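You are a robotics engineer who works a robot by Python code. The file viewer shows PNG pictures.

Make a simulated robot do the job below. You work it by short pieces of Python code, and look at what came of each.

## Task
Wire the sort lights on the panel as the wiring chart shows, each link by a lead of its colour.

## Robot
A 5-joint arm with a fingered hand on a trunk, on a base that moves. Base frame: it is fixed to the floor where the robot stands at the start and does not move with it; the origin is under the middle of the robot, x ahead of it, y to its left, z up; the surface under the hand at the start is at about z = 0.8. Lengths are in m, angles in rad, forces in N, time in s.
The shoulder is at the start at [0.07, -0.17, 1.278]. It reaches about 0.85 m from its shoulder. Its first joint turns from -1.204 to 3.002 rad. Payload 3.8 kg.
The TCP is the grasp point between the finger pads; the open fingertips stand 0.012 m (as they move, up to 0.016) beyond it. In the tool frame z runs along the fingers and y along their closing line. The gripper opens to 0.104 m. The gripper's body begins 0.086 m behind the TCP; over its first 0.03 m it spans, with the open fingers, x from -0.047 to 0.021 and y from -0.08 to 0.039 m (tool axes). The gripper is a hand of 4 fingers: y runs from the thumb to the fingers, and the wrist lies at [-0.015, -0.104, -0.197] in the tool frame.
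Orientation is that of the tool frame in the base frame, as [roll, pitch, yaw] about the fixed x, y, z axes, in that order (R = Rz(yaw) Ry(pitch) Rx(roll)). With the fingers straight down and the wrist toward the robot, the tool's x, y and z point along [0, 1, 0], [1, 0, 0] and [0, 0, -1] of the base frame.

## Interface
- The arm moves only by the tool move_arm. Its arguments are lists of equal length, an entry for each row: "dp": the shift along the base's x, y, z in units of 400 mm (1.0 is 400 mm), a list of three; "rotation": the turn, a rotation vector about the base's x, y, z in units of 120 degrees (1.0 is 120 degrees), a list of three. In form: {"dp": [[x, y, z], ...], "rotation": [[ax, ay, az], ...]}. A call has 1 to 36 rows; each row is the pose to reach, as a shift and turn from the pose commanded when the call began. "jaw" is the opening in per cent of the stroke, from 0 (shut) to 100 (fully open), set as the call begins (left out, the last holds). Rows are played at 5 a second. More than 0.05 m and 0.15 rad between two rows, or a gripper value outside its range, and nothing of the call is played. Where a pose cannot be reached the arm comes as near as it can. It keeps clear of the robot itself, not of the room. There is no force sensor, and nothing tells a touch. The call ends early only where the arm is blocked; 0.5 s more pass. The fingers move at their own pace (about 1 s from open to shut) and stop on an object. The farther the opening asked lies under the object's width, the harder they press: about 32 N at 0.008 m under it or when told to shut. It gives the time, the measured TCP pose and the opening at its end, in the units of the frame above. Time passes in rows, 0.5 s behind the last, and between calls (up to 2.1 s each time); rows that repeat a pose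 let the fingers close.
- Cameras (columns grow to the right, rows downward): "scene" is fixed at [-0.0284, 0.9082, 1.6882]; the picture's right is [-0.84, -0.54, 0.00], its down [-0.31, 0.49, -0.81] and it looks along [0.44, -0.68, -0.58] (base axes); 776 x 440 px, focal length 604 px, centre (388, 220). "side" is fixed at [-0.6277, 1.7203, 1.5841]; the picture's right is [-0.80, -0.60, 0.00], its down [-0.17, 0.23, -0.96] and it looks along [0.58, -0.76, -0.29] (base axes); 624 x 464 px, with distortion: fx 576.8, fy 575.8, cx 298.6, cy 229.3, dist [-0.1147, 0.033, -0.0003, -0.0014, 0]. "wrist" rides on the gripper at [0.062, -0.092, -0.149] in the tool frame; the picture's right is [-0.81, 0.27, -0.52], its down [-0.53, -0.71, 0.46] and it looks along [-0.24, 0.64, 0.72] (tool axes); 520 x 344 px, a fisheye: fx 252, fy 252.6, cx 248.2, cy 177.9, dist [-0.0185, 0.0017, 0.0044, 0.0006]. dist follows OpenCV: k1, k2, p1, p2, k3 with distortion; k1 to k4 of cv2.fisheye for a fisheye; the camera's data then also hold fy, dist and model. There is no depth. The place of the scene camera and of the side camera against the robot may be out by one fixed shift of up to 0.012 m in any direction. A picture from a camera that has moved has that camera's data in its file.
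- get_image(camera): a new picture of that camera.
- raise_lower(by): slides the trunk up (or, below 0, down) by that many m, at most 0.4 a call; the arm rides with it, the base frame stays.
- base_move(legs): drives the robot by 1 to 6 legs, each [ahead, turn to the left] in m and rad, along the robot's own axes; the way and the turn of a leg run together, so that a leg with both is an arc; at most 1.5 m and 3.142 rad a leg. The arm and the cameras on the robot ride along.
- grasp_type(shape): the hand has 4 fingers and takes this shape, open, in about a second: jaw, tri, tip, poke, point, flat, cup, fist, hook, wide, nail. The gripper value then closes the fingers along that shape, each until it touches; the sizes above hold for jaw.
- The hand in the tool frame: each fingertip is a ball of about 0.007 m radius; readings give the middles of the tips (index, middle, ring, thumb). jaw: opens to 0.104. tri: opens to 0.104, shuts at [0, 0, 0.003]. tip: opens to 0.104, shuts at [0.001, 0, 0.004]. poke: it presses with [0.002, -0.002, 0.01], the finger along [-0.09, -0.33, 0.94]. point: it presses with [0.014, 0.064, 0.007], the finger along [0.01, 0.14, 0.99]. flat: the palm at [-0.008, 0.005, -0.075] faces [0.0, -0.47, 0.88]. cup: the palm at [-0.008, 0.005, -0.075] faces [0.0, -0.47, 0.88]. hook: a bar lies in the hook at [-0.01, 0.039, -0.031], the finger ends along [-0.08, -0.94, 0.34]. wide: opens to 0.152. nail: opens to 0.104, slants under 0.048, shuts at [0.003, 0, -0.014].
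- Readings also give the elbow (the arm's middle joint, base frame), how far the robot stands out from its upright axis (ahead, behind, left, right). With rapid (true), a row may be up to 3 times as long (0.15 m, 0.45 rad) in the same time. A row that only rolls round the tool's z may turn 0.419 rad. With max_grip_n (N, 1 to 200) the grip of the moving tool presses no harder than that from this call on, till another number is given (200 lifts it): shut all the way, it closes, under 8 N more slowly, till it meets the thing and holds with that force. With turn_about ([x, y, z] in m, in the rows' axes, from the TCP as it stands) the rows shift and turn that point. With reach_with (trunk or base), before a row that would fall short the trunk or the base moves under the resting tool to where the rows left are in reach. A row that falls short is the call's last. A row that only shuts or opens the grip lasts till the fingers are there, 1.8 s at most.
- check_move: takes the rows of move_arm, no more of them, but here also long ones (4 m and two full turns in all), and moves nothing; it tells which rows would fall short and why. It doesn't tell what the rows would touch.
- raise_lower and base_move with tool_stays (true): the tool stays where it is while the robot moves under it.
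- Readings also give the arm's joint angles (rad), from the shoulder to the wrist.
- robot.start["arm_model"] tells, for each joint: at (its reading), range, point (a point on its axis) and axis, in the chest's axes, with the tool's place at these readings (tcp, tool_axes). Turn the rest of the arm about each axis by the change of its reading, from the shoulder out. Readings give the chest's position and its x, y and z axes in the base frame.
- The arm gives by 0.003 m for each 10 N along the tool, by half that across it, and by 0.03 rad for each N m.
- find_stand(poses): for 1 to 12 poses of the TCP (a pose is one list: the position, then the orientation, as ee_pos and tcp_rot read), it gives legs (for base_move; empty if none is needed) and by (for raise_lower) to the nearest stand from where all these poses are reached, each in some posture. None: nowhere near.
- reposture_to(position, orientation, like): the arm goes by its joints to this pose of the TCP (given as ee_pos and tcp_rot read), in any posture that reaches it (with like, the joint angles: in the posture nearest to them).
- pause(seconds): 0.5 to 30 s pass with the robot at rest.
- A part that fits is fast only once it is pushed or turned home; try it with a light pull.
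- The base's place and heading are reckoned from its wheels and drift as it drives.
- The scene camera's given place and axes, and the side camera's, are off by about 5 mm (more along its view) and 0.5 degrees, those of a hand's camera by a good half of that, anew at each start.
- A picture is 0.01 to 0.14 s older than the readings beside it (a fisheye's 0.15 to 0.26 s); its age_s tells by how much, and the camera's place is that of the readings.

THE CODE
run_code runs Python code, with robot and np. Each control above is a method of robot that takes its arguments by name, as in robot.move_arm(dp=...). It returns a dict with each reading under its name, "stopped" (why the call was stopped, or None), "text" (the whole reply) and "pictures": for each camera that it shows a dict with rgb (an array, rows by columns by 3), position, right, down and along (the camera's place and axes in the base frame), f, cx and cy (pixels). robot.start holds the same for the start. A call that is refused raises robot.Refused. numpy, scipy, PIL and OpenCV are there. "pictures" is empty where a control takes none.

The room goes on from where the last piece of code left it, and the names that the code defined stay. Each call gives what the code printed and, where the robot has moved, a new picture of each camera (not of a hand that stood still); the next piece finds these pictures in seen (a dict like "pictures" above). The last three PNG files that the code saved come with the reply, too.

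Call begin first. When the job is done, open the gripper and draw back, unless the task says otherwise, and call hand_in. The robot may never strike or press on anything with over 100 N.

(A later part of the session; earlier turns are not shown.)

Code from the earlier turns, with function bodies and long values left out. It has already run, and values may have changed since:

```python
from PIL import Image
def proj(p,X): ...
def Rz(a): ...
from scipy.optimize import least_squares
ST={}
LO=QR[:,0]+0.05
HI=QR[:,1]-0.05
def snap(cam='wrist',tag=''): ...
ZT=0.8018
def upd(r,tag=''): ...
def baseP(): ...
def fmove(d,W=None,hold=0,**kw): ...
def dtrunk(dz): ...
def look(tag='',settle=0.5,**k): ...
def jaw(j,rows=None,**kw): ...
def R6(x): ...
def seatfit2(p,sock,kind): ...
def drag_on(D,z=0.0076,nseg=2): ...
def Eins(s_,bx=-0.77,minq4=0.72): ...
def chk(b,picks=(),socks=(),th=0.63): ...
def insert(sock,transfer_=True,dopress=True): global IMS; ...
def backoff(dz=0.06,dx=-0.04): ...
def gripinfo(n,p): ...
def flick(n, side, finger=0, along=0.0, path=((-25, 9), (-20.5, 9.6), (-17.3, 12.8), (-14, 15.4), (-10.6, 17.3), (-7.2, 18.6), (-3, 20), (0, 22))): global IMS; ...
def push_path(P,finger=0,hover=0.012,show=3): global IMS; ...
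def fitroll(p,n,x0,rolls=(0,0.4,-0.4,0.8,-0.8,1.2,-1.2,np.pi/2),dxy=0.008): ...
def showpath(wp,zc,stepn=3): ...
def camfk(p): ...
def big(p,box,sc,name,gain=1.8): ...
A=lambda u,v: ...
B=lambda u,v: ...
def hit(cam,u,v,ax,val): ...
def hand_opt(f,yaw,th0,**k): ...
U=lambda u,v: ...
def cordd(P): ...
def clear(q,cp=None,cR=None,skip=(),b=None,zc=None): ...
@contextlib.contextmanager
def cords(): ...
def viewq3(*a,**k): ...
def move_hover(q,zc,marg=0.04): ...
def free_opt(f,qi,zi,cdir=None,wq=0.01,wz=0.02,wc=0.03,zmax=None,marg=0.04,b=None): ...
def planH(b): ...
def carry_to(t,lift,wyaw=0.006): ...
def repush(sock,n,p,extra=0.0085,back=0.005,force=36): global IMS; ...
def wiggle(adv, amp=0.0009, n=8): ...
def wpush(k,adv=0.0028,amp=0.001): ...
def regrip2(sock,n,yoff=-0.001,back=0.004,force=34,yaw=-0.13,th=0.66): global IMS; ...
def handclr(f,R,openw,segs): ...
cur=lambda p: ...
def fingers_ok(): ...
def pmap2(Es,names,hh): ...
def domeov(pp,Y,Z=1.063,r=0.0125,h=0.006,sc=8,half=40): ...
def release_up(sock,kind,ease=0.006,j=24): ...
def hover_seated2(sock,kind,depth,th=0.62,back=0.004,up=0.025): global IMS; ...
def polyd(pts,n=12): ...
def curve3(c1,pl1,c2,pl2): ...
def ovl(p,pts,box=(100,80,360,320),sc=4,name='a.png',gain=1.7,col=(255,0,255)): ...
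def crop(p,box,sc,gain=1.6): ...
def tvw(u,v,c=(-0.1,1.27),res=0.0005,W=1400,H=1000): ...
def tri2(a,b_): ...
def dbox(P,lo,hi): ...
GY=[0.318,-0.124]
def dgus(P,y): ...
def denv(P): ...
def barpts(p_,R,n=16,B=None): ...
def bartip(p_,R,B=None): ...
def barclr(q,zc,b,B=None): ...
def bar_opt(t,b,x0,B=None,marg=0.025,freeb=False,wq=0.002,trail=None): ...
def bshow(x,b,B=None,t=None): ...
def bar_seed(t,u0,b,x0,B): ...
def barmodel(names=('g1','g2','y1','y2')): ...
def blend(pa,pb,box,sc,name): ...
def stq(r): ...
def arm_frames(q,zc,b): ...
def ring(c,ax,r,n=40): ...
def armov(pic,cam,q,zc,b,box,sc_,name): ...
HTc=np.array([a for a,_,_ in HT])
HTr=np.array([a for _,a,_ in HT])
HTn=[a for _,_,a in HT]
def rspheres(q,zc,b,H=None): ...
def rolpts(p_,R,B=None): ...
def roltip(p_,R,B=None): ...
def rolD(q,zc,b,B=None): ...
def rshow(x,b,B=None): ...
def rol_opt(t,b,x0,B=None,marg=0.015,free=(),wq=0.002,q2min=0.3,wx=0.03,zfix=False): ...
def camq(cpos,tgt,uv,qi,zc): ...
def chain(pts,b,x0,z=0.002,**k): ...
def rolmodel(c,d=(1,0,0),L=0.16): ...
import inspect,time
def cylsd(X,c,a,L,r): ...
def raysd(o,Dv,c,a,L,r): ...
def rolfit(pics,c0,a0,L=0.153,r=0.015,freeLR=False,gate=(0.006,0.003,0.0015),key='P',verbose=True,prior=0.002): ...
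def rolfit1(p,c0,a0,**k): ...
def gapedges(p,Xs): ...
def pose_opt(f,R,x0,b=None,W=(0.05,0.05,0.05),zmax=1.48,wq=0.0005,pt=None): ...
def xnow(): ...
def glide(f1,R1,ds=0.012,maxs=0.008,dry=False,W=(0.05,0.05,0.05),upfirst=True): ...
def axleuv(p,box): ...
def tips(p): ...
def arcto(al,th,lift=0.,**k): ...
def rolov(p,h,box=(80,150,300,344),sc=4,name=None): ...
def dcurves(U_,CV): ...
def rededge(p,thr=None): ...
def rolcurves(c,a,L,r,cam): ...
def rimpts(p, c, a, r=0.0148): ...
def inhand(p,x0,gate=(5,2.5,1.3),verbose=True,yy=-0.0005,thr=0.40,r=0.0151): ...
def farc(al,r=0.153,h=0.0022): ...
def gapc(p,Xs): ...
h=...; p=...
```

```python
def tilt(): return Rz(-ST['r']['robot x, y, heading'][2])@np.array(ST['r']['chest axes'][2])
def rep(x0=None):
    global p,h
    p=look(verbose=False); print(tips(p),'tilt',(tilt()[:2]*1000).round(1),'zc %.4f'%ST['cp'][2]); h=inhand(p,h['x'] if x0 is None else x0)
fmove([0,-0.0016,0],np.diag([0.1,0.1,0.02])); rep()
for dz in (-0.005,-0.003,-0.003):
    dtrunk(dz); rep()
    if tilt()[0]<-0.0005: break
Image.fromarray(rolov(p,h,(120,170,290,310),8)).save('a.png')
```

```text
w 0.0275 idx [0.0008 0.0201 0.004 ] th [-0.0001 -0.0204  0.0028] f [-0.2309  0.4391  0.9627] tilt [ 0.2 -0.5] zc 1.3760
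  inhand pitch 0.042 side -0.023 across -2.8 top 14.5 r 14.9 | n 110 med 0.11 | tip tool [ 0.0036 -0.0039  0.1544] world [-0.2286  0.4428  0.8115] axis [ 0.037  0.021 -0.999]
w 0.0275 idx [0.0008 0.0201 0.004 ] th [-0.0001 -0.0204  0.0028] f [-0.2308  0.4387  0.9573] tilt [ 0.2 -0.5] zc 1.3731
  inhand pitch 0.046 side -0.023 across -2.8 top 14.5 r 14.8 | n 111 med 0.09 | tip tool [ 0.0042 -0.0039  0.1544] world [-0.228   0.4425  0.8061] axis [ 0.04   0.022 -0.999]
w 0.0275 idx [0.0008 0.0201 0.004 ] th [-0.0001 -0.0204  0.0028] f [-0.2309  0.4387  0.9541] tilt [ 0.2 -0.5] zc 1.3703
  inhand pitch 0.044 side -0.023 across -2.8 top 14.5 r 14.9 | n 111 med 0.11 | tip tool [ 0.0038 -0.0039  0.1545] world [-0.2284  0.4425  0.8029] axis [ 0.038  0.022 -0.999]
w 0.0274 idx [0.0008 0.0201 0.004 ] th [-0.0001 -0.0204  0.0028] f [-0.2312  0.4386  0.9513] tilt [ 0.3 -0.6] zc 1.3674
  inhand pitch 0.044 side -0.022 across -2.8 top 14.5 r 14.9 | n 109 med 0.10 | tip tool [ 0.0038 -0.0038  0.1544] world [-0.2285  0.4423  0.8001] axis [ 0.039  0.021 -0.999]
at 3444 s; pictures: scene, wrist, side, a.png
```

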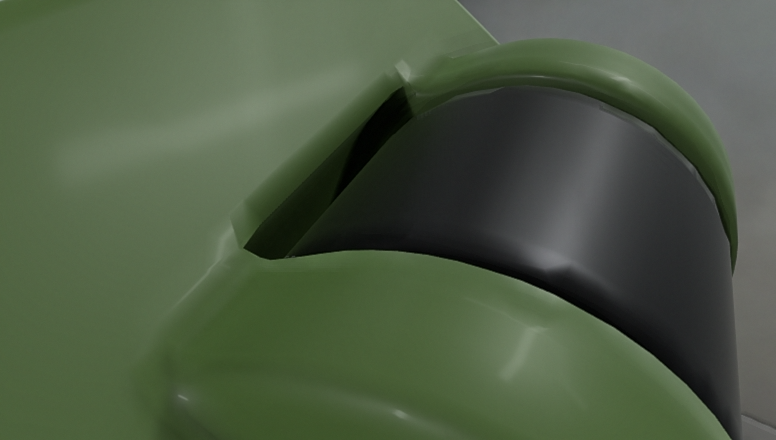

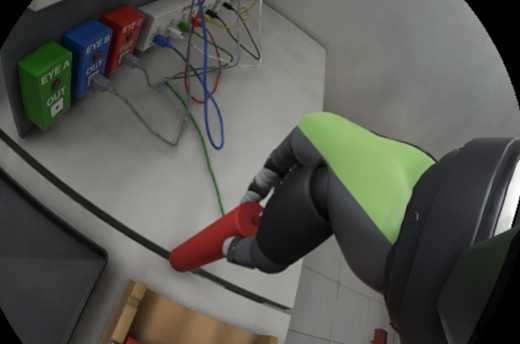

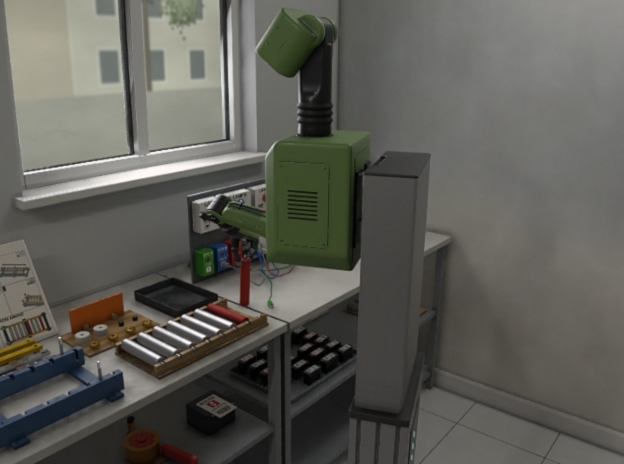

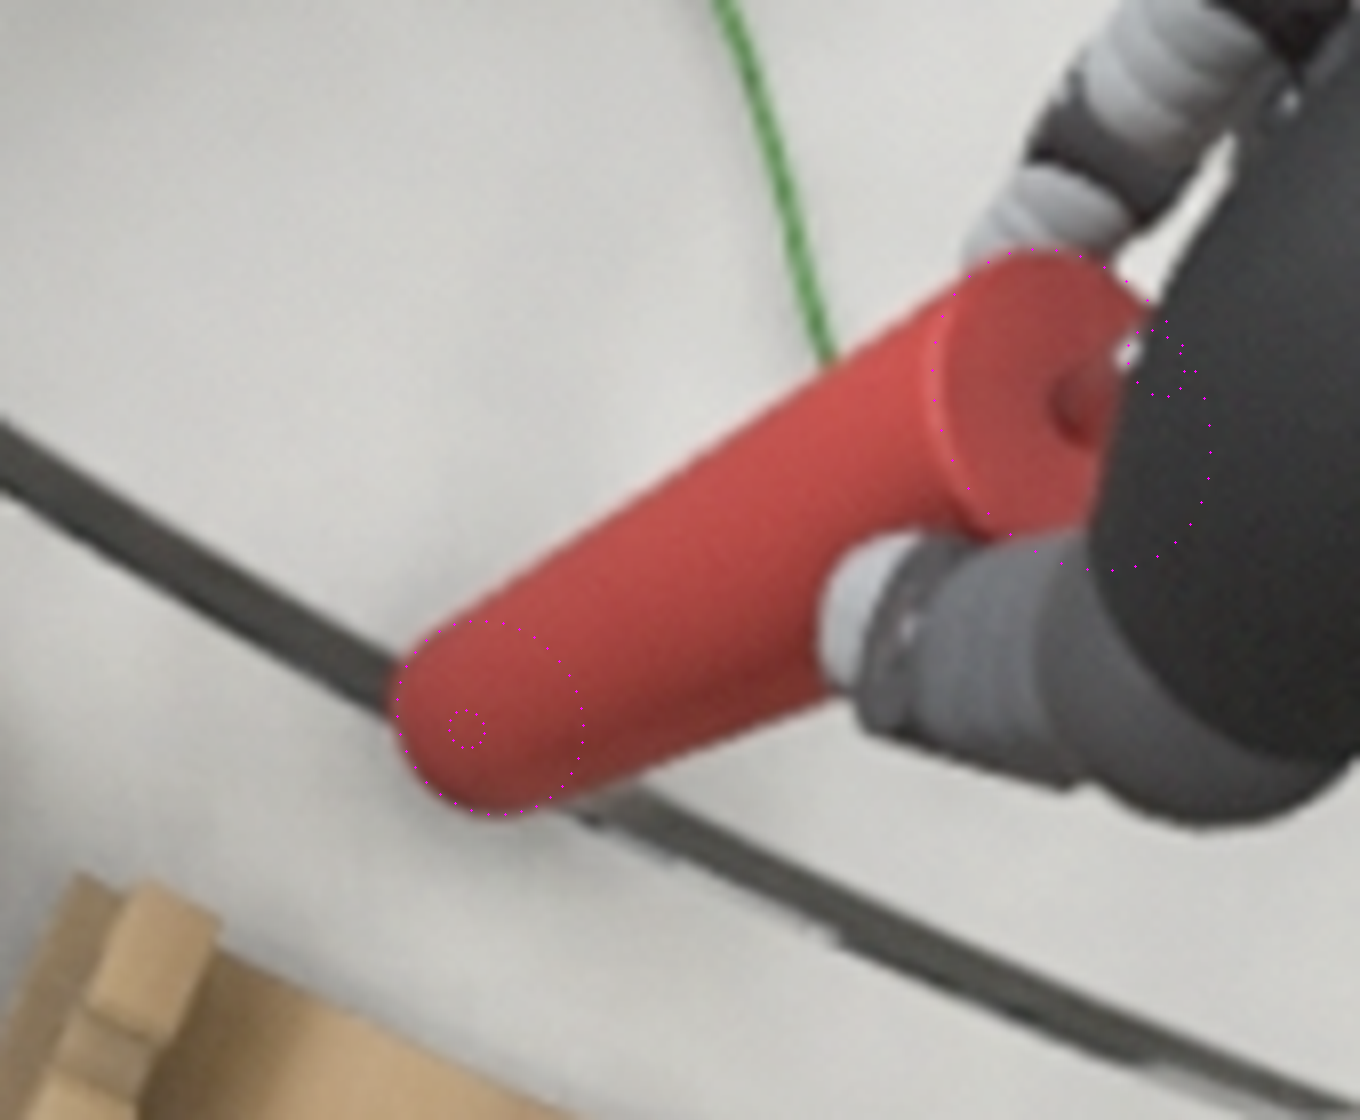

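```python
fmove([0,0.0008,0],np.diag([0.1,0.1,0.02]))
for dz in (-0.004,-0.003,-0.002,-0.002,-0.0015,-0.0015):
    dtrunk(dz); rep()
    if tilt()[0]<-0.00005: break
Image.fromarray(rolov(p,h,(120,170,290,310),8)).save('a.png')
s=snap('side'); Image.fromarray(crop(s,(200,230,340,350),8)).save('b.png')
```

```text
w 0.0274 idx [0.0008 0.0201 0.004 ] th [-0.0001 -0.0204  0.0028] f [-0.2311  0.4395  0.9473] tilt [ 0.3 -0.6] zc 1.3634
  inhand pitch 0.044 side -0.021 across -2.9 top 14.4 r 14.9 | n 109 med 0.13 | tip tool [ 0.0038 -0.0037  0.1546] world [-0.2285  0.4434  0.796 ] axis [ 0.039  0.022 -0.999]
w 0.0252 idx [-0.0006  0.0196  0.0043] th [-0.0001 -0.0204  0.0028] f [-0.2313  0.4395  0.9446] tilt [ 0.2 -0.5] zc 1.3596
  inhand pitch 0.050 side -0.025 across -3.5 top 14.3 r 14.9 | n 111 med 0.11 | tip tool [ 0.004  -0.0043  0.1546] world [-0.2285  0.4436  0.7933] axis [ 0.045  0.023 -0.999]
w 0.0256 idx [0.0015 0.0197 0.0043] th [-0.0001 -0.0204  0.0028] f [-0.2311  0.4401  0.944 ] tilt [-0.1 -0. ] zc 1.3603
  inhand pitch 0.045 side -0.019 across -3.3 top 14.6 r 15.0 | n 111 med 0.14 | tip tool [ 0.0035 -0.0034  0.1544] world [-0.2285  0.4437  0.7928] axis [ 0.042  0.02  -0.999]
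at 3448 s; pictures: scene, wrist, side, a.png, b.png
```

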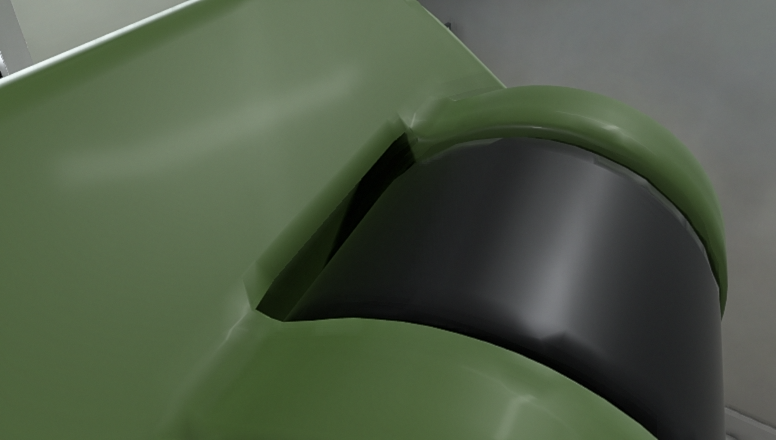

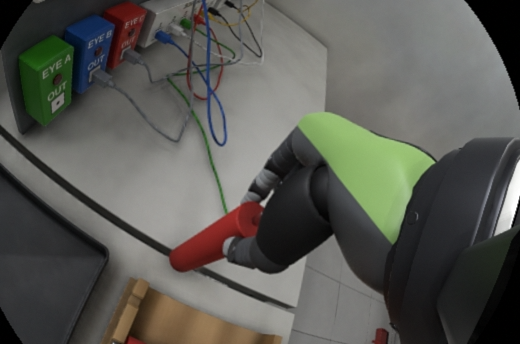

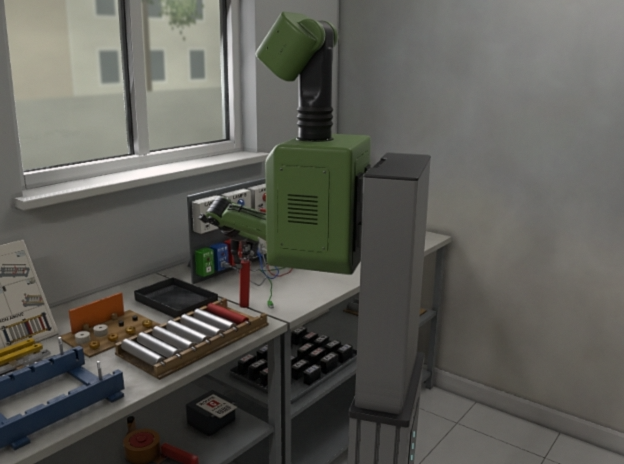

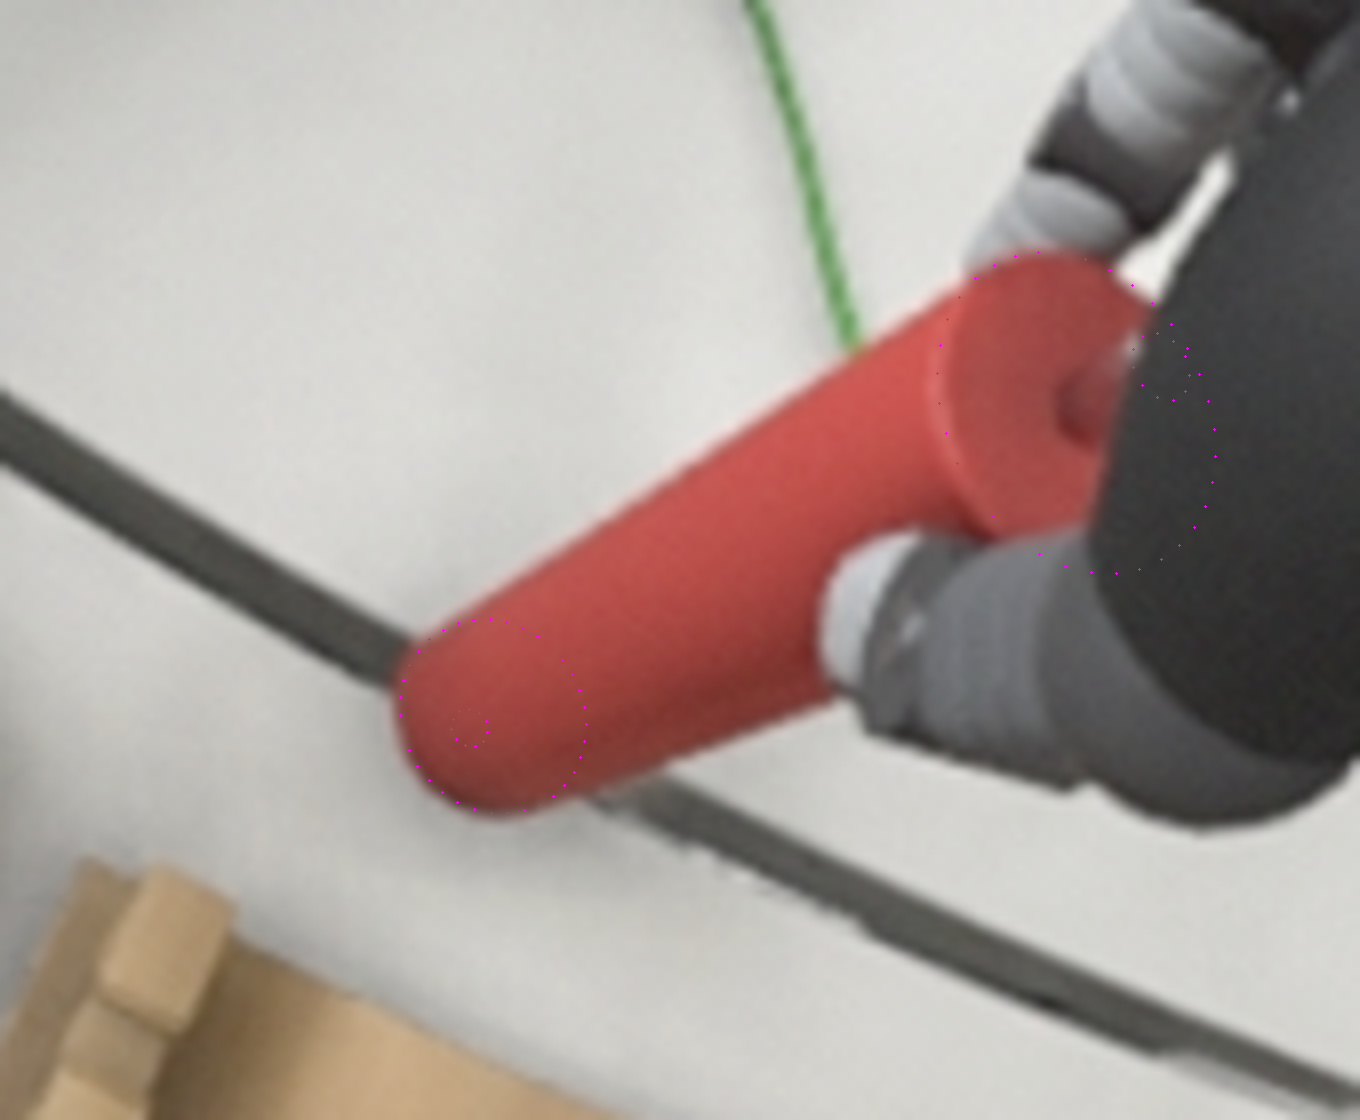

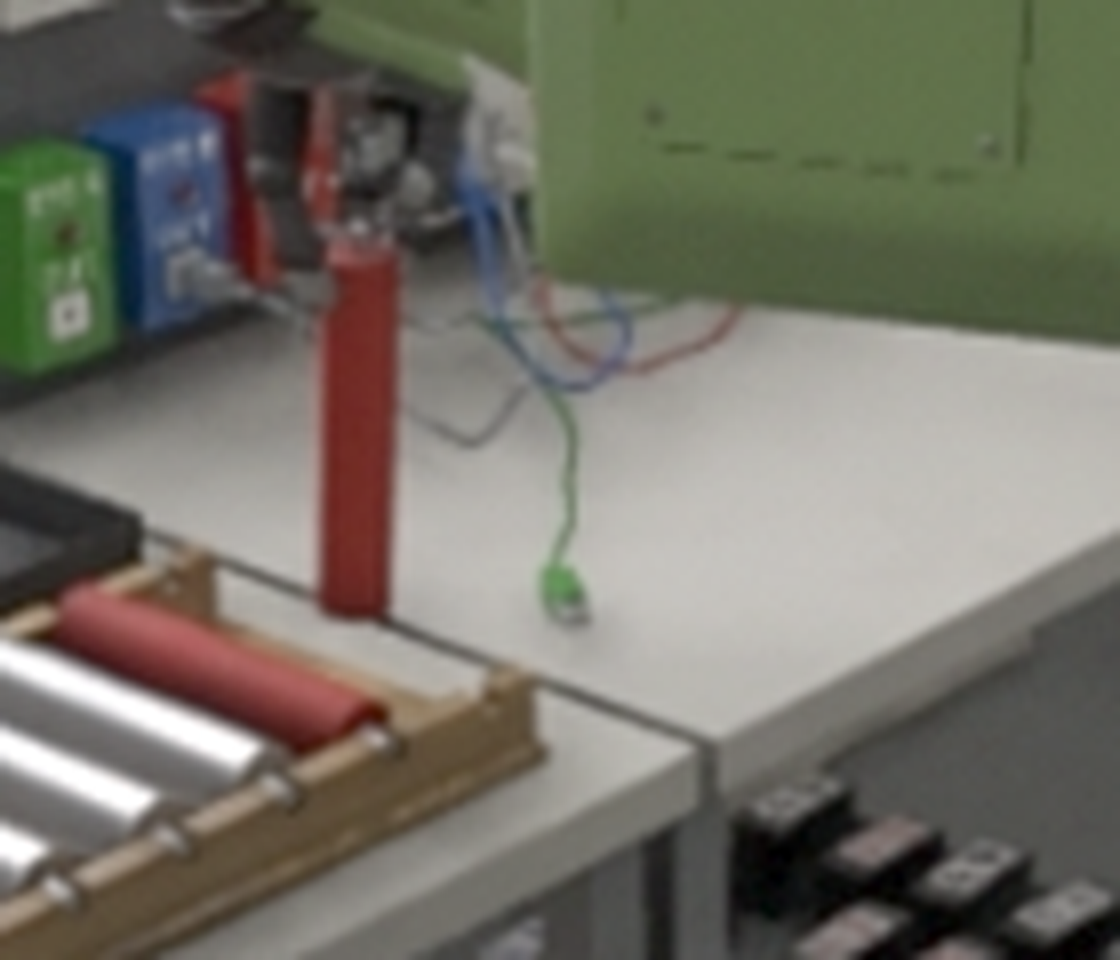

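```python
fmove([0.0052,0.002,0],np.diag([0.1,0.1,0.02])); rep()
RS=dict(x=xnow(),b=baseP(),pic=p,h=h)
jaw(0,rows=3,max_grip_n=5); jaw(35,rows=3); rep(); a=rolov(p,h,(120,170,290,310),5)
jaw(45,rows=2); upd(robot.pause(seconds=1),'pause'); rep(); b=rolov(p,h,(120,170,290,310),5); pS0=p
Image.fromarray(np.hstack([a,b])).save('a.png')
s=snap('side'); Image.fromarray(crop(s,(200,230,340,350),8)).save('b.png')
```

```text
w 0.0256 idx [0.0015 0.0197 0.0043] th [-0.0001 -0.0204  0.0028] f [-0.2273  0.4412  0.9437] tilt [-0.1 -0. ] zc 1.3603
  inhand pitch 0.016 side -0.012 across -3.1 top 14.9 r 14.9 | n 106 med 0.13 | tip tool [-0.0006 -0.0023  0.1541] world [-0.229   0.4439  0.7929] axis [ 0.012  0.015 -1.   ]
w 0.0372 idx [-0.0003  0.0264  0.0043] th [ 0.0006 -0.0248  0.0029] f [-0.2266  0.4417  0.9426] tilt [ 0.  -0.2] zc 1.3603
  inhand pitch 0.004 side -0.000 across -2.8 top 13.6 r 15.1 | n 105 med 0.13 | tip tool [-0.0021 -0.0006  0.1554] world [-0.2298  0.443   0.7904] axis [ 0.001  0.006 -1.   ]
w 0.0458 idx [0.0006 0.0301 0.0038] th [ 0.0003 -0.0315  0.0029] f [-0.2266  0.4417  0.9425] tilt [ 0.  -0.2] zc 1.3603
  inhand pitch 0.003 side -0.002 across -2.6 top 13.9 r 15.0 | n 102 med 0.13 | tip tool [-0.0022 -0.0007  0.1551] world [-0.2298  0.4432  0.7907] axis [ 0.     0.007 -1.   ]
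at 3455 s; pictures: scene, wrist, side, a.png, b.png
```

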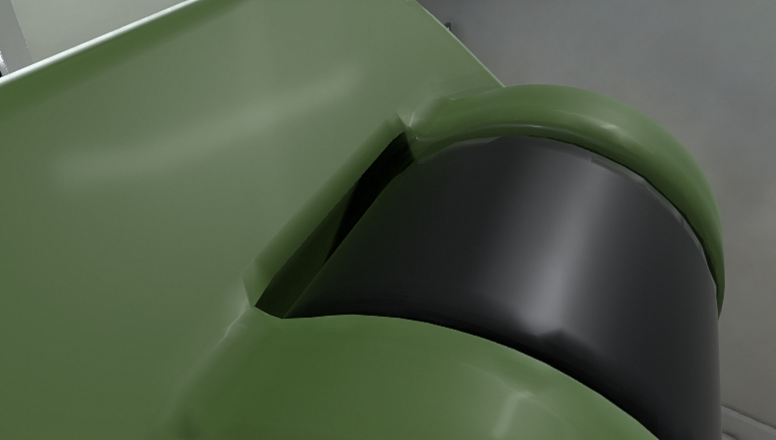

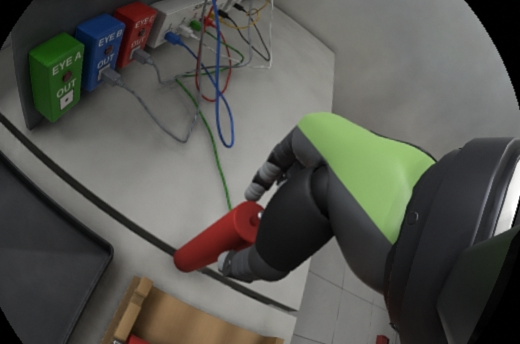

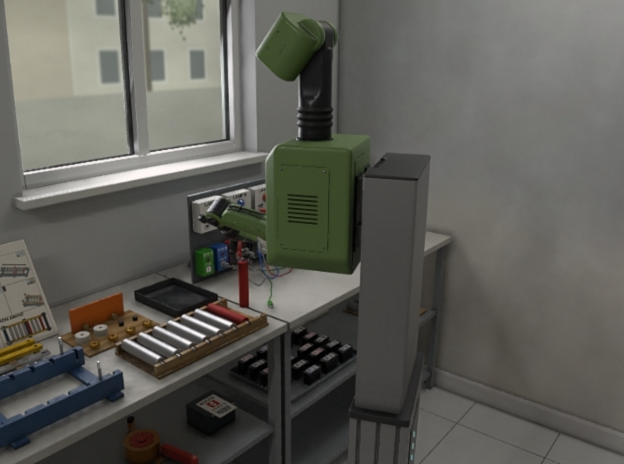

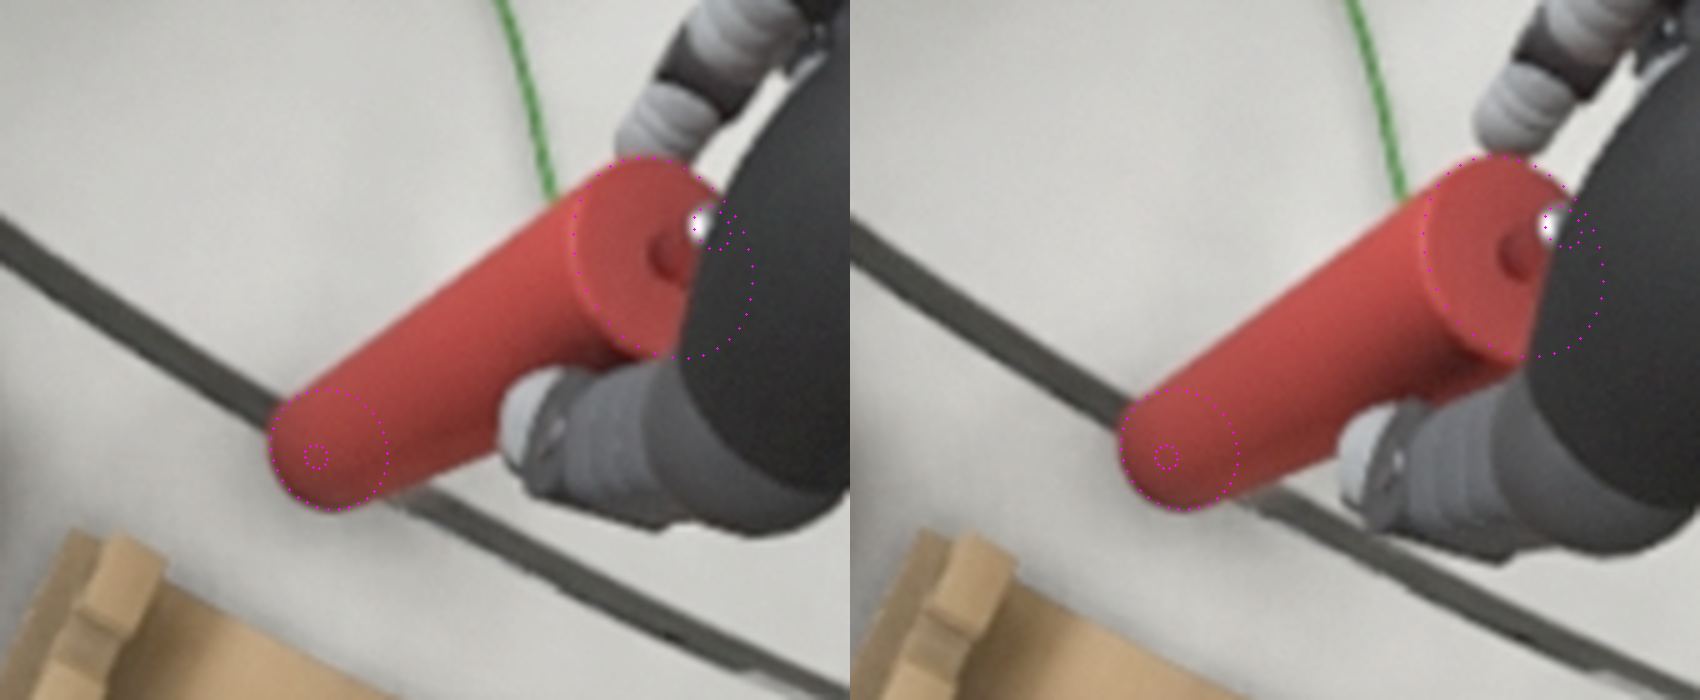

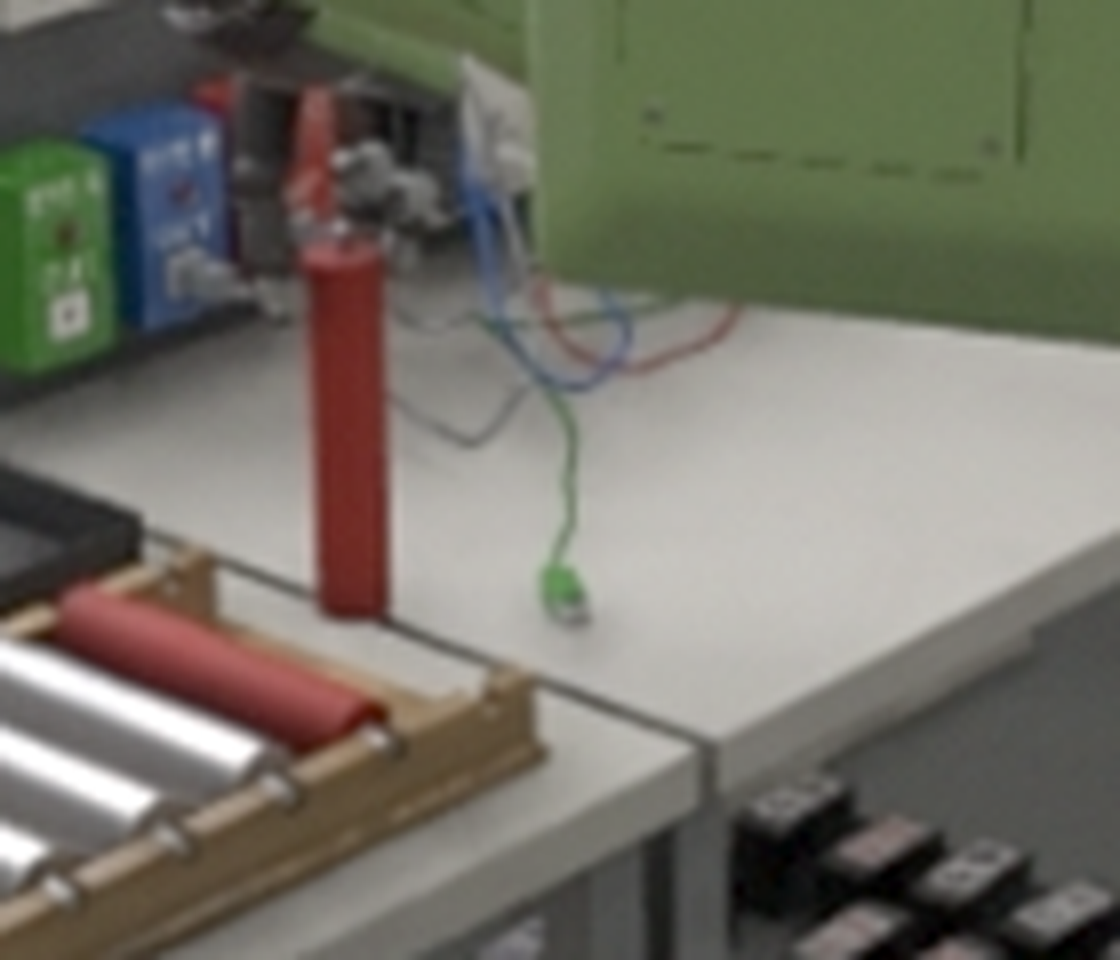

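```python
dtrunk(0.03); dtrunk(0.04); p=look(); pS1=p
upd(robot.grasp_type(shape='tri'),'shape'); jaw(45,rows=3); p=look(); pS2=p; print(ST['r']['fingertips'])
RUP=np.array([-0.2295,0.4425,ZT+0.0775])
ovl(p,rolmodel(RUP,[0,0,1],L=0.155),box=(120,170,290,330),sc=6,name='a.png')
print(len(HTc),set(HTn)); 
for n_ in sorted(set(HTn)):
    k=[i for i,x in enumerate(HTn) if x==n_]; print(n_,len(k),(HTc[k]-HTr[k,None]).min(0).round(3),(HTc[k]+HTr[k,None]).max(0).round(3))
print(GY)
```

```text
loc n=9 med=0.05 max=0.34 dcam [-0.3  0.6 -0.5] seg [-0.8318 -0.0337 -0.0585]
loc n=9 med=0.07 max=0.36 dcam [ 0.1  0.3 -0.5] seg [-0.8319 -0.0337 -0.0585]
[[0.0091, 0.0294, 0.0043], [-0.0089, 0.0295, 0.0039], [-0.0251, -0.0066, -0.055], [-0.0001, -0.0306, 0.003]]
20 {'camarm', 'thumb2', 'dip', 'ring', 'palm', 'ftip', 'palm0', 'cam', 'thumb3', 'mid', 'pip', 'thumbtip', 'thumb', 'knuckle', 'back', 'ring2'}
back 3 [-0.048 -0.013 -0.116] [ 0.024  0.019 -0.084]
cam 1 [ 0.048 -0.114 -0.176] [ 0.084 -0.078 -0.14 ]
camarm 1 [ 0.028 -0.102 -0.167] [ 0.052 -0.078 -0.143]
dip 1 [-0.005  0.024 -0.027] [ 0.013  0.042 -0.009]
ftip 1 [-0.007  0.013 -0.005] [0.009 0.029 0.011]
knuckle 3 [-0.048  0.008 -0.094] [ 0.024  0.04  -0.062]
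mid 1 [-0.023  0.023 -0.057] [ 0.001  0.047 -0.033]
palm 1 [-0.046 -0.054 -0.144] [ 0.022  0.014 -0.076]
palm0 1 [-0.046 -0.084 -0.169] [ 0.022 -0.016 -0.101]
pip 1 [-0.003  0.028 -0.049] [ 0.019  0.05  -0.027]
ring 1 [-0.04   0.008 -0.047] [-0.016  0.032 -0.023]
ring2 1 [-0.042  0.023 -0.062] [-0.018  0.047 -0.038]
thumb 1 [-0.02  -0.067 -0.07 ] [ 0.02  -0.027 -0.03 ]
thumb2 1 [-0.011 -0.042 -0.028] [ 0.011 -0.02  -0.006]
thumb3 1 [-0.025 -0.077 -0.11 ] [ 0.025 -0.027 -0.06 ]
thumbtip 1 [-0.008 -0.029 -0.005] [ 0.008 -0.013  0.011]
[0.318, -0.124]
at 3461 s; pictures: scene, wrist, side, a.png
```

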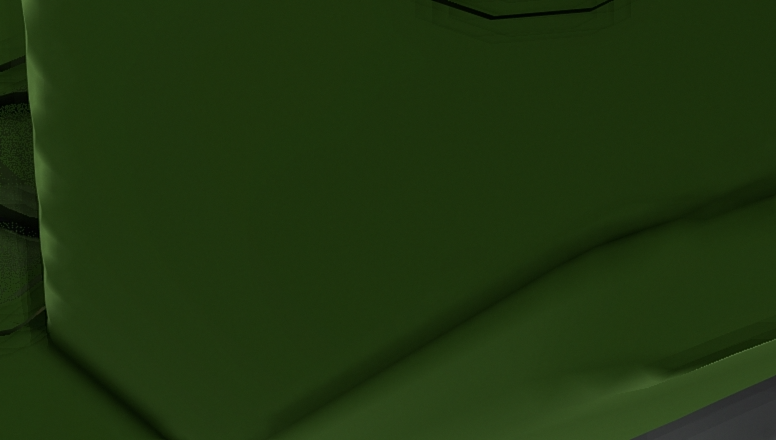

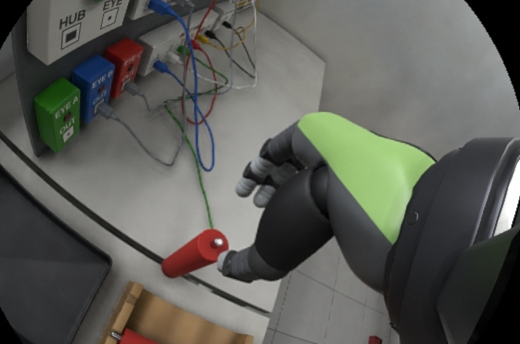

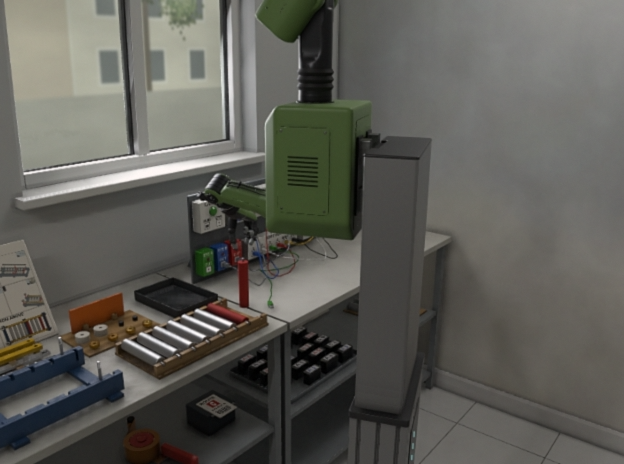

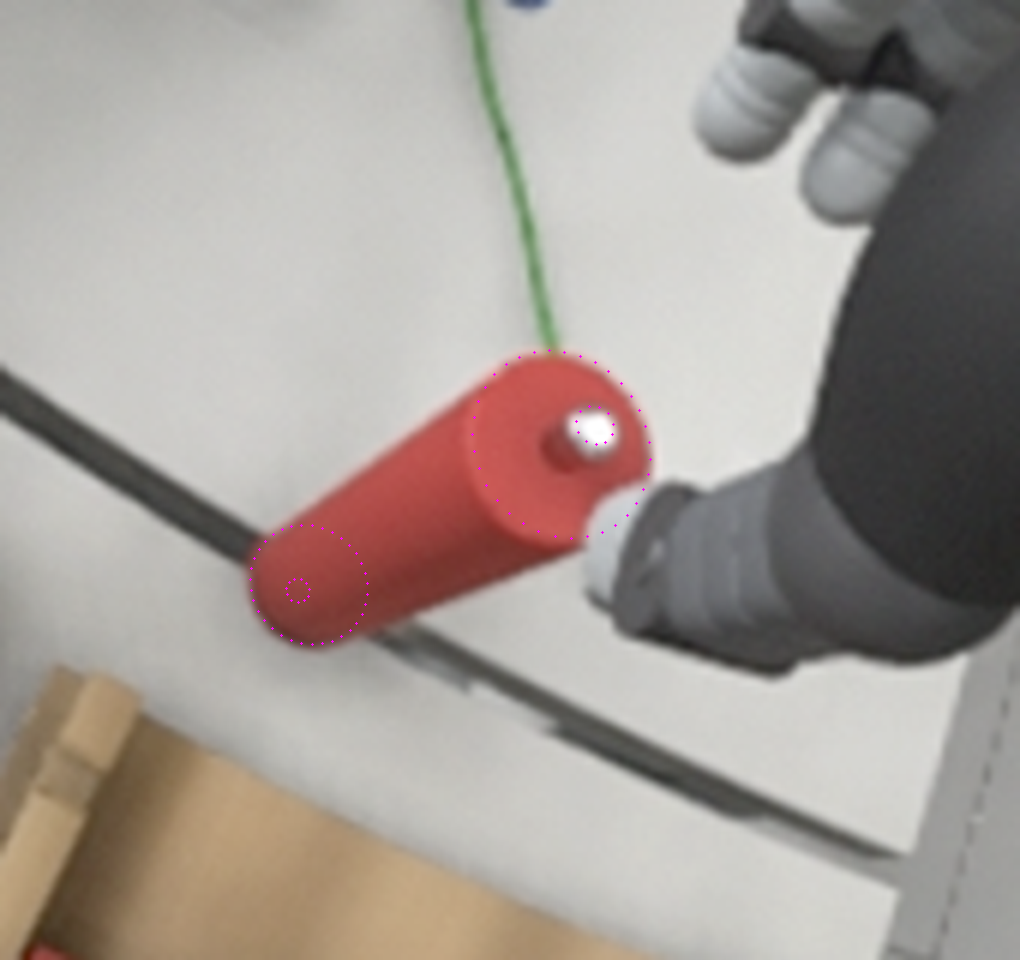

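```python
HT_tip=(HTc.copy(),HTr.copy(),list(HTn))
c_=[];r_=[];n_=[]
for c0,r0,n0 in zip(*HT_tip):
    if n0=='mid': continue
    if n0 in('ftip','dip','pip'):
        for xx in ((0.009,-0.009) if n0!='pip' else (0.011,-0.010)): c_.append([xx,c0[1],c0[2]]);r_.append(r0);n_.append(n0)
    else: c_.append(c0);r_.append(r0);n_.append(n0)
HTc,HTr,HTn=np.array(c_),np.array(r_),n_
x0=np.array([1.0,0.8,0.4,-1.1,0.95,1.32])
t0=time.time()
for ux,uy in ((0,0),(0,0.2),(0,-0.2),(0.2,0),(-0.2,0),(0.15,0.15)):
    u=np.array([ux,uy,1.]);u/=np.linalg.norm(u); B_=dict(L=0.157,u=u,o=np.array([0,0,0.0035])); print('u',ux,uy)
    for t,b in (((0.145,0.165),(-0.672,0.25,0.85)),((0.10,0.10),(-0.672,0.25,0.85)),((0.215,0.30),(-0.672,0.35,0.85)),((0.215,0.345),(-0.672,0.38,0.85))):
        x,bb,c=rol_opt(np.r_[t,ZT+0.002],b,x0,B=B_,free=(1,2),marg=0.02,wx=0.0); print('  ',rshow(x,bb,B_))
print(time.time()-t0)
```

```text
u 0 0
   b [-0.67  0.2   0.87] q [ 0.95  0.77  0.35 -1.14  0.93] zc 1.352 tip [0.145 0.165 0.804] wr [0.099 0.194 1.173] y [ 0.78 -0.61 -0.14] z [-0.12  0.06 -0.99] | fore-board 20 cam-sill 20 pip-wall 37 | rol-wall 75
   b [-0.67  0.19  0.84] q [ 0.95  0.78  0.3  -1.22  0.91] zc 1.360 tip [0.1   0.1   0.804] wr [0.097 0.14  1.175] y [ 0.71 -0.68 -0.2 ] z [-0.23  0.05 -0.97] | flange-board 20 cam-sill 25 flange-lamps 37 | rol-board 37
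   b [-0.67  0.34  1.01] q [ 0.89  0.93  0.3  -1.1   1.33] zc 1.329 tip [0.214 0.3   0.805] wr [0.11  0.334 1.161] y [ 0.55 -0.83 -0.05] z [ 0.1   0.12 -0.99] | fore-board 11 cam-sill 12 pip-wall 18 | rol-gusL 12
   b [-0.67  0.38  1.01] q [ 0.89  0.93  0.3  -1.1   1.33] zc 1.329 tip [0.214 0.345 0.805] wr [0.11  0.379 1.161] y [ 0.55 -0.83 -0.05] z [ 0.1   0.12 -0.99] | fore-board 11 cam-sill 12 pip-wall 18 | rol-gusL 14
u 0 0.2
   b [-0.67  0.27  0.81] q [ 0.94  0.76  0.33 -1.17  0.93] zc 1.364 tip [0.145 0.165 0.804] wr [0.095 0.22  1.176] y [ 0.73 -0.67 -0.17] z [-0.16  0.07 -0.98] | flange-board 20 cam-sill 20 flange-lamps 37 | rol-board 77
   b [-0.67  0.22  0.84] q [ 0.96  0.78  0.3  -1.29  0.9 ] zc 1.360 tip [0.1   0.1   0.804] wr [0.099 0.166 1.178] y [ 0.68 -0.7  -0.24] z [-0.28  0.05 -0.96] | flange-board 20 cam-sill 26 flange-lamps 35 | rol-board 35
   b [-0.67  0.36  0.97] q [ 0.92  0.87  0.3  -1.06  1.12] zc 1.339 tip [0.215 0.3   0.804] wr [0.106 0.353 1.165] y [ 0.7  -0.71 -0.06] z [ 0.01  0.09 -1.  ] | fore-board 14 cam-sill 15 pip-wall 18 | rol-gusL 9
   b [-0.67  0.4   0.97] q [ 0.92  0.87  0.3  -1.06  1.12] zc 1.339 tip [0.215 0.345 0.804] wr [0.106 0.398 1.165] y [ 0.7  -0.71 -0.06] z [ 0.01  0.09 -1.  ] | fore-board 14 cam-sill 15 pip-wall 18 | rol-gusL 16
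u 0 -0.2
   b [-0.67  0.18  0.98] q [ 0.94  0.89  0.3  -1.24  1.25] zc 1.325 tip [0.145 0.165 0.805] wr [0.111 0.174 1.165] y [ 0.53 -0.84 -0.13] z [-0.05  0.12 -0.99] | fore-board 15 cam-sill 19 fore-lamps 33 | rol-wall 70
   b [-0.67  0.11  0.91] q [ 0.96  0.81  0.3  -1.3   1.19] zc 1.343 tip [0.1   0.1   0.804] wr [0.103 0.102 1.167] y [ 0.54 -0.81 -0.2 ] z [-0.16  0.14 -0.98] | fore-board 16 cam-sill 23 fore-lamps 35 | rol-board 38
   b [-0.67  0.31  1.03] q [ 0.89  0.96  0.3  -1.14  1.46] zc 1.311 tip [0.214 0.3   0.807] wr [0.114 0.309 1.156] y [ 0.44 -0.9  -0.06] z [ 0.15  0.14 -0.98] | fore-board 5 cam-sill 13 pip-wall 19 | rol-gusL 16
   b [-0.67  0.36  1.03] q [ 0.89  0.96  0.3  -1.14  1.46] zc 1.311 tip [0.214 0.345 0.807] wr [0.114 0.354 1.156] y [ 0.44 -0.9  -0.06] z [ 0.15  0.14 -0.98] | fore-board 5 cam-sill 13 pip-wall 19 | rol-gusL 12
u 0.2 0
   b [-0.67  0.24  0.81] q [ 0.95  0.76  0.33 -1.17  0.92] zc 1.356 tip [0.145 0.165 0.804] wr [0.095 0.177 1.173] y [ 0.72 -0.67 -0.16] z [-0.16  0.07 -0.98] | flange-board 20 cam-sill 22 flange-lamps 37 | rol-board 78
   b [-0.67  0.16  0.87] q [ 0.95  0.78  0.3  -1.28  0.88] zc 1.361 tip [0.1   0.1   0.804] wr [0.099 0.126 1.175] y [ 0.72 -0.66 -0.23] z [-0.29  0.02 -0.96] | flange-board 20 flange-sill 29 flange-lamps 35 | rol-board 36
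   b [-0.67  0.31  0.99] q [ 0.93  0.9   0.3  -1.12  1.16] zc 1.324 tip [0.215 0.3   0.805] wr [0.111 0.313 1.163] y [ 0.65 -0.76 -0.08] z [ 0.    0.1  -0.99] | fore-board 13 flange-sill 17 pip-wall 20 | rol-gusL 13
   b [-0.67  0.36  0.99] q [ 0.93  0.9   0.3  -1.12  1.16] zc 1.324 tip [0.215 0.345 0.805] wr [0.111 0.358 1.163] y [ 0.65 -0.76 -0.08] z [ 0.    0.1  -0.99] | fore-board 13 flange-sill 17 pip-wall 20 | rol-gusL 12
u -0.2 0
   b [-0.67  0.16  0.84] q [ 1.09  0.68  0.3  -1.09  0.78] zc 1.317 tip [0.145 0.165 0.804] wr [0.102 0.184 1.171] y [ 0.87 -0.46 -0.16] z [-0.12  0.12 -0.99] | fore-board 19 cam-sill 20 pip-wall 23 | rol-wall 62
   b [-0.67  0.16  0.83] q [ 0.99  0.72  0.31 -1.18  0.95] zc 1.354 tip [0.1   0.1   0.804] wr [0.096 0.141 1.172] y [ 0.73 -0.65 -0.2 ] z [-0.18  0.11 -0.98] | fore-board 20 cam-sill 22 flange-lamps 36 | rol-board 39
   b [-0.67  0.34  1.02] q [ 0.89  0.94  0.3  -1.09  1.53] zc 1.323 tip [0.214 0.3   0.805] wr [0.111 0.339 1.158] y [ 0.41 -0.91 -0.07] z [ 0.21  0.17 -0.96] | cam-sill 5 fore-board 9 pip-wall 17 | rol-gusL 13
   b [-0.67  0.39  1.02] q [ 0.89  0.94  0.3  -1.09  1.53] zc 1.323 tip [0.214 0.345 0.805] wr [0.111 0.384 1.158] y [ 0.41 -0.91 -0.07] z [ 0.21  0.17 -0.96] | cam-sill 5 fore-board 9 pip-wall 17 | rol-gusL 16
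u 0.15 0.15
   b [-0.67  0.27  0.8 ] q [ 0.95  0.77  0.32 -1.19  0.92] zc 1.361 tip [0.145 0.165 0.804] wr [0.095 0.202 1.177] y [ 0.7  -0.69 -0.18] z [-0.19  0.06 -0.98] | flange-board 20 cam-sill 20 flange-lamps 37 | rol-board 74
   b [-0.67  0.18  0.86] q [ 0.95  0.78  0.3  -1.31  0.88] zc 1.364 tip [0.1   0.1   0.804] wr [0.099 0.148 1.179] y [ 0.7  -0.67 -0.25] z [-0.32  0.03 -0.95] | flange-board 20 cam-sill 28 flange-lamps 34 | rol-board 35
   b [-0.67  0.33  0.95] q [ 0.94  0.85  0.3  -1.07  1.03] zc 1.339 tip [0.215 0.3   0.804] wr [0.106 0.33  1.166] y [ 0.75 -0.66 -0.07] z [-0.03  0.07 -1.  ] | fore-board 15 cam-sill 18 pip-wall 19 | rol-gusL 11
   b [-0.67  0.38  0.95] q [ 0.94  0.85  0.3  -1.07  1.03] zc 1.339 tip [0.215 0.345 0.804] wr [0.106 0.375 1.166] y [ 0.75 -0.66 -0.07] z [-0.03  0.07 -1.  ] | fore-board 15 cam-sill 18 pip-wall 19 | rol-gusL 13
6.219978332519531
at 3461 s; pictures: none, as the robot has not moved
```

```python
u=np.array([0.1,0.1,1.]);u/=np.linalg.norm(u); B_=dict(L=0.157,u=u,o=np.array([0,0,0.0035]))
def rol_opt(t,b,x0,B=None,marg=0.015,free=(),wq=0.002,q2min=0.3,wx=0.0,zfix=False):
    free=list(free)
    def unp(x):
        bb=np.array(b,float); bb[free]=x[6:]; return bb
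    def F(x):
        D,Db,nm,p_,R=rolD(x[:5],x0[5] if zfix else x[5],unp(x),B)
        return np.r_[3*(roltip(p_,R,B)-t),np.minimum(D.min(0)-marg,0),np.minimum(Db.min(0)-0.004,0),wq*(x[:6]-x0[:6]),wx*max(0,abs(R[2,0])-0.1),wx*max(0,abs(R[2,1])-0.15)]
    lo=np.r_[LO,1.05,np.array([-1.2,-0.6,0.2])[free]];hi=np.r_[HI,1.48,np.array([-0.6,1.2,1.9])[free]]; lo[2]=q2min
    o=least_squares(F,np.clip(np.r_[x0[:6],np.array(b)[free]],lo+1e-4,hi-1e-4),bounds=(lo,hi),max_nfev=60); x=o.x[:6].copy()
    if zfix: x[5]=x0[5]
    return x,unp(o.x),o.cost
rng=np.random.default_rng(0)
for hh in (0.7,0.85,1.0,1.15,1.3,1.45,1.571):
  for t in ((0.215,0.32),(0.15,0.1)):
    best=None
    for k in range(5):
        xi=np.array([1.0,0.8,0.4,-1.1,0.95,1.32])+(rng.normal(size=6)*[0.4,0.3,0.3,0.5,0.7,0.04] if k else 0)
        x,bb,c=rol_opt(np.r_[t,ZT+0.002],(-0.672,t[1],hh),xi,B=B_,free=(1,),marg=0.02,wq=0.0002,q2min=0.2)
        if best is None or c<best[2]: best=(x,bb,c)
    print(rshow(best[0],best[1],B_))
```

```text
b [-0.67  0.45  0.7 ] q [ 1.12  0.75  0.2  -0.92  0.77] zc 1.311 tip [0.214 0.32  0.805] wr [0.097 0.322 1.163] y [ 0.8  -0.6  -0.07] z [ 0.01  0.13 -0.99] | fore-board 13 pip-wall 15 cam-sill 16 | rol-gusL 7
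b [-0.67  0.21  0.7 ] q [ 1.07  0.71  0.35 -1.19  0.71] zc 1.316 tip [0.15  0.1   0.804] wr [0.099 0.116 1.177] y [ 0.8  -0.57 -0.19] z [-0.18  0.08 -0.98] | cam-sill 20 fore-board 23 fore-lamps 41 | rol-board 83
b [-0.67  0.67  0.85] q [ 0.63  1.13  0.68 -1.29  1.19] zc 1.207 tip [0.215 0.32  0.804] wr [0.089 0.486 1.118] y [ 0.48 -0.84  0.25] z [ 0.12 -0.22 -0.97] | fore-board 20 fore-lamps 32 pip-wall 45 | rol-gusL 4
b [-0.67  0.16  0.85] q [ 0.96  0.76  0.39 -1.18  0.72] zc 1.343 tip [0.15  0.1   0.804] wr [0.1   0.141 1.175] y [ 0.86 -0.49 -0.15] z [-0.19 -0.03 -0.98] | fore-board 21 flange-sill 23 pip-wall 39 | rol-wall 80
b [-0.67  0.38  1.  ] q [ 0.93  0.93  0.2  -1.01  1.13] zc 1.343 tip [0.215 0.32  0.804] wr [0.108 0.361 1.163] y [ 0.67 -0.74 -0.05] z [ 0.01  0.08 -1.  ] | fore-board 15 cam-sill 17 pip-wall 19 | rol-gusL 7
b [-0.67  0.06  1.  ] q [ 0.92  0.79  0.37 -1.21  0.92] zc 1.354 tip [0.15  0.1   0.804] wr [0.096 0.138 1.175] y [ 0.83 -0.54 -0.15] z [-0.17  0.   -0.98] | fore-board 21 flange-sill 26 fore-lamps 39 | rol-board 83
b [-0.67  0.29  1.15] q [ 0.91  0.97  0.2  -1.07  1.24] zc 1.335 tip [0.215 0.32  0.804] wr [0.109 0.362 1.164] y [ 0.66 -0.75 -0.05] z [ 0.01  0.08 -1.  ] | fore-board 15 cam-sill 17 pip-wall 19 | rol-gusL 7
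b [-0.67  0.    1.15] q [ 0.93  0.86  0.31 -1.18  0.84] zc 1.342 tip [0.15  0.1   0.804] wr [0.094 0.148 1.174] y [ 0.9  -0.42 -0.13] z [-0.18 -0.07 -0.98] | fore-board 20 flange-sill 28 fore-lamps 38 | rol-wall 81
b [-0.67  0.43  1.3 ] q [ 0.52  1.11  0.2  -1.02  1.24] zc 1.337 tip [0.215 0.32  0.804] wr [0.097 0.483 1.123] y [ 0.73 -0.64  0.22] z [ 0.03 -0.3  -0.95] | pip-wall 20 fore-board 20 fore-lamps 38 | rol-gusL 6
b [-0.67 -0.08  1.3 ] q [ 1.    0.97  0.27 -1.32  1.14] zc 1.300 tip [0.15  0.1   0.804] wr [0.094 0.131 1.175] y [ 0.75 -0.64 -0.16] z [-0.15  0.06 -0.99] | fore-board 20 cam-sill 21 flange-lamps 37 | rol-board 82
b [-0.67  0.15  1.45] q [ 1.01  1.2   0.2  -1.26  1.23] zc 1.238 tip [0.214 0.32  0.806] wr [0.108 0.352 1.166] y [ 0.68 -0.73 -0.07] z [ 0.01  0.1  -1.  ] | fore-board 10 cam-sill 14 pip-wall 18 | rol-gusL 7
b [-0.67 -0.12  1.45] q [ 1.14  1.15  0.2  -1.35  0.93] zc 1.230 tip [0.15  0.1   0.804] wr [0.101 0.116 1.177] y [ 0.82 -0.53 -0.19] z [-0.19  0.06 -0.98] | fore-board 20 cam-sill 21 fore-lamps 37 | rol-wall 81
b [-0.67  0.23  1.57] q [ 0.5   1.06  0.3  -0.92  0.05] zc 1.296 tip [0.215 0.32  0.804] wr [0.038 0.518 1.072] y [ 0.85  0.47 -0.23] z [ 0.25 -0.75 -0.61] | fore-lamps 37 thumb3-board 37 ring2-wall 43 | rol-gusL 4
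b [-0.67 -0.16  1.57] q [ 1.2   1.26  0.2  -1.35  0.86] zc 1.192 tip [0.15  0.1   0.804] wr [0.092 0.103 1.177] y [ 0.87 -0.46 -0.18] z [-0.17  0.07 -0.98] | fore-board 17 flange-sill 29 fore-lamps 33 | rol-board 83
at 3461 s; pictures: none, as the robot has not moved
```

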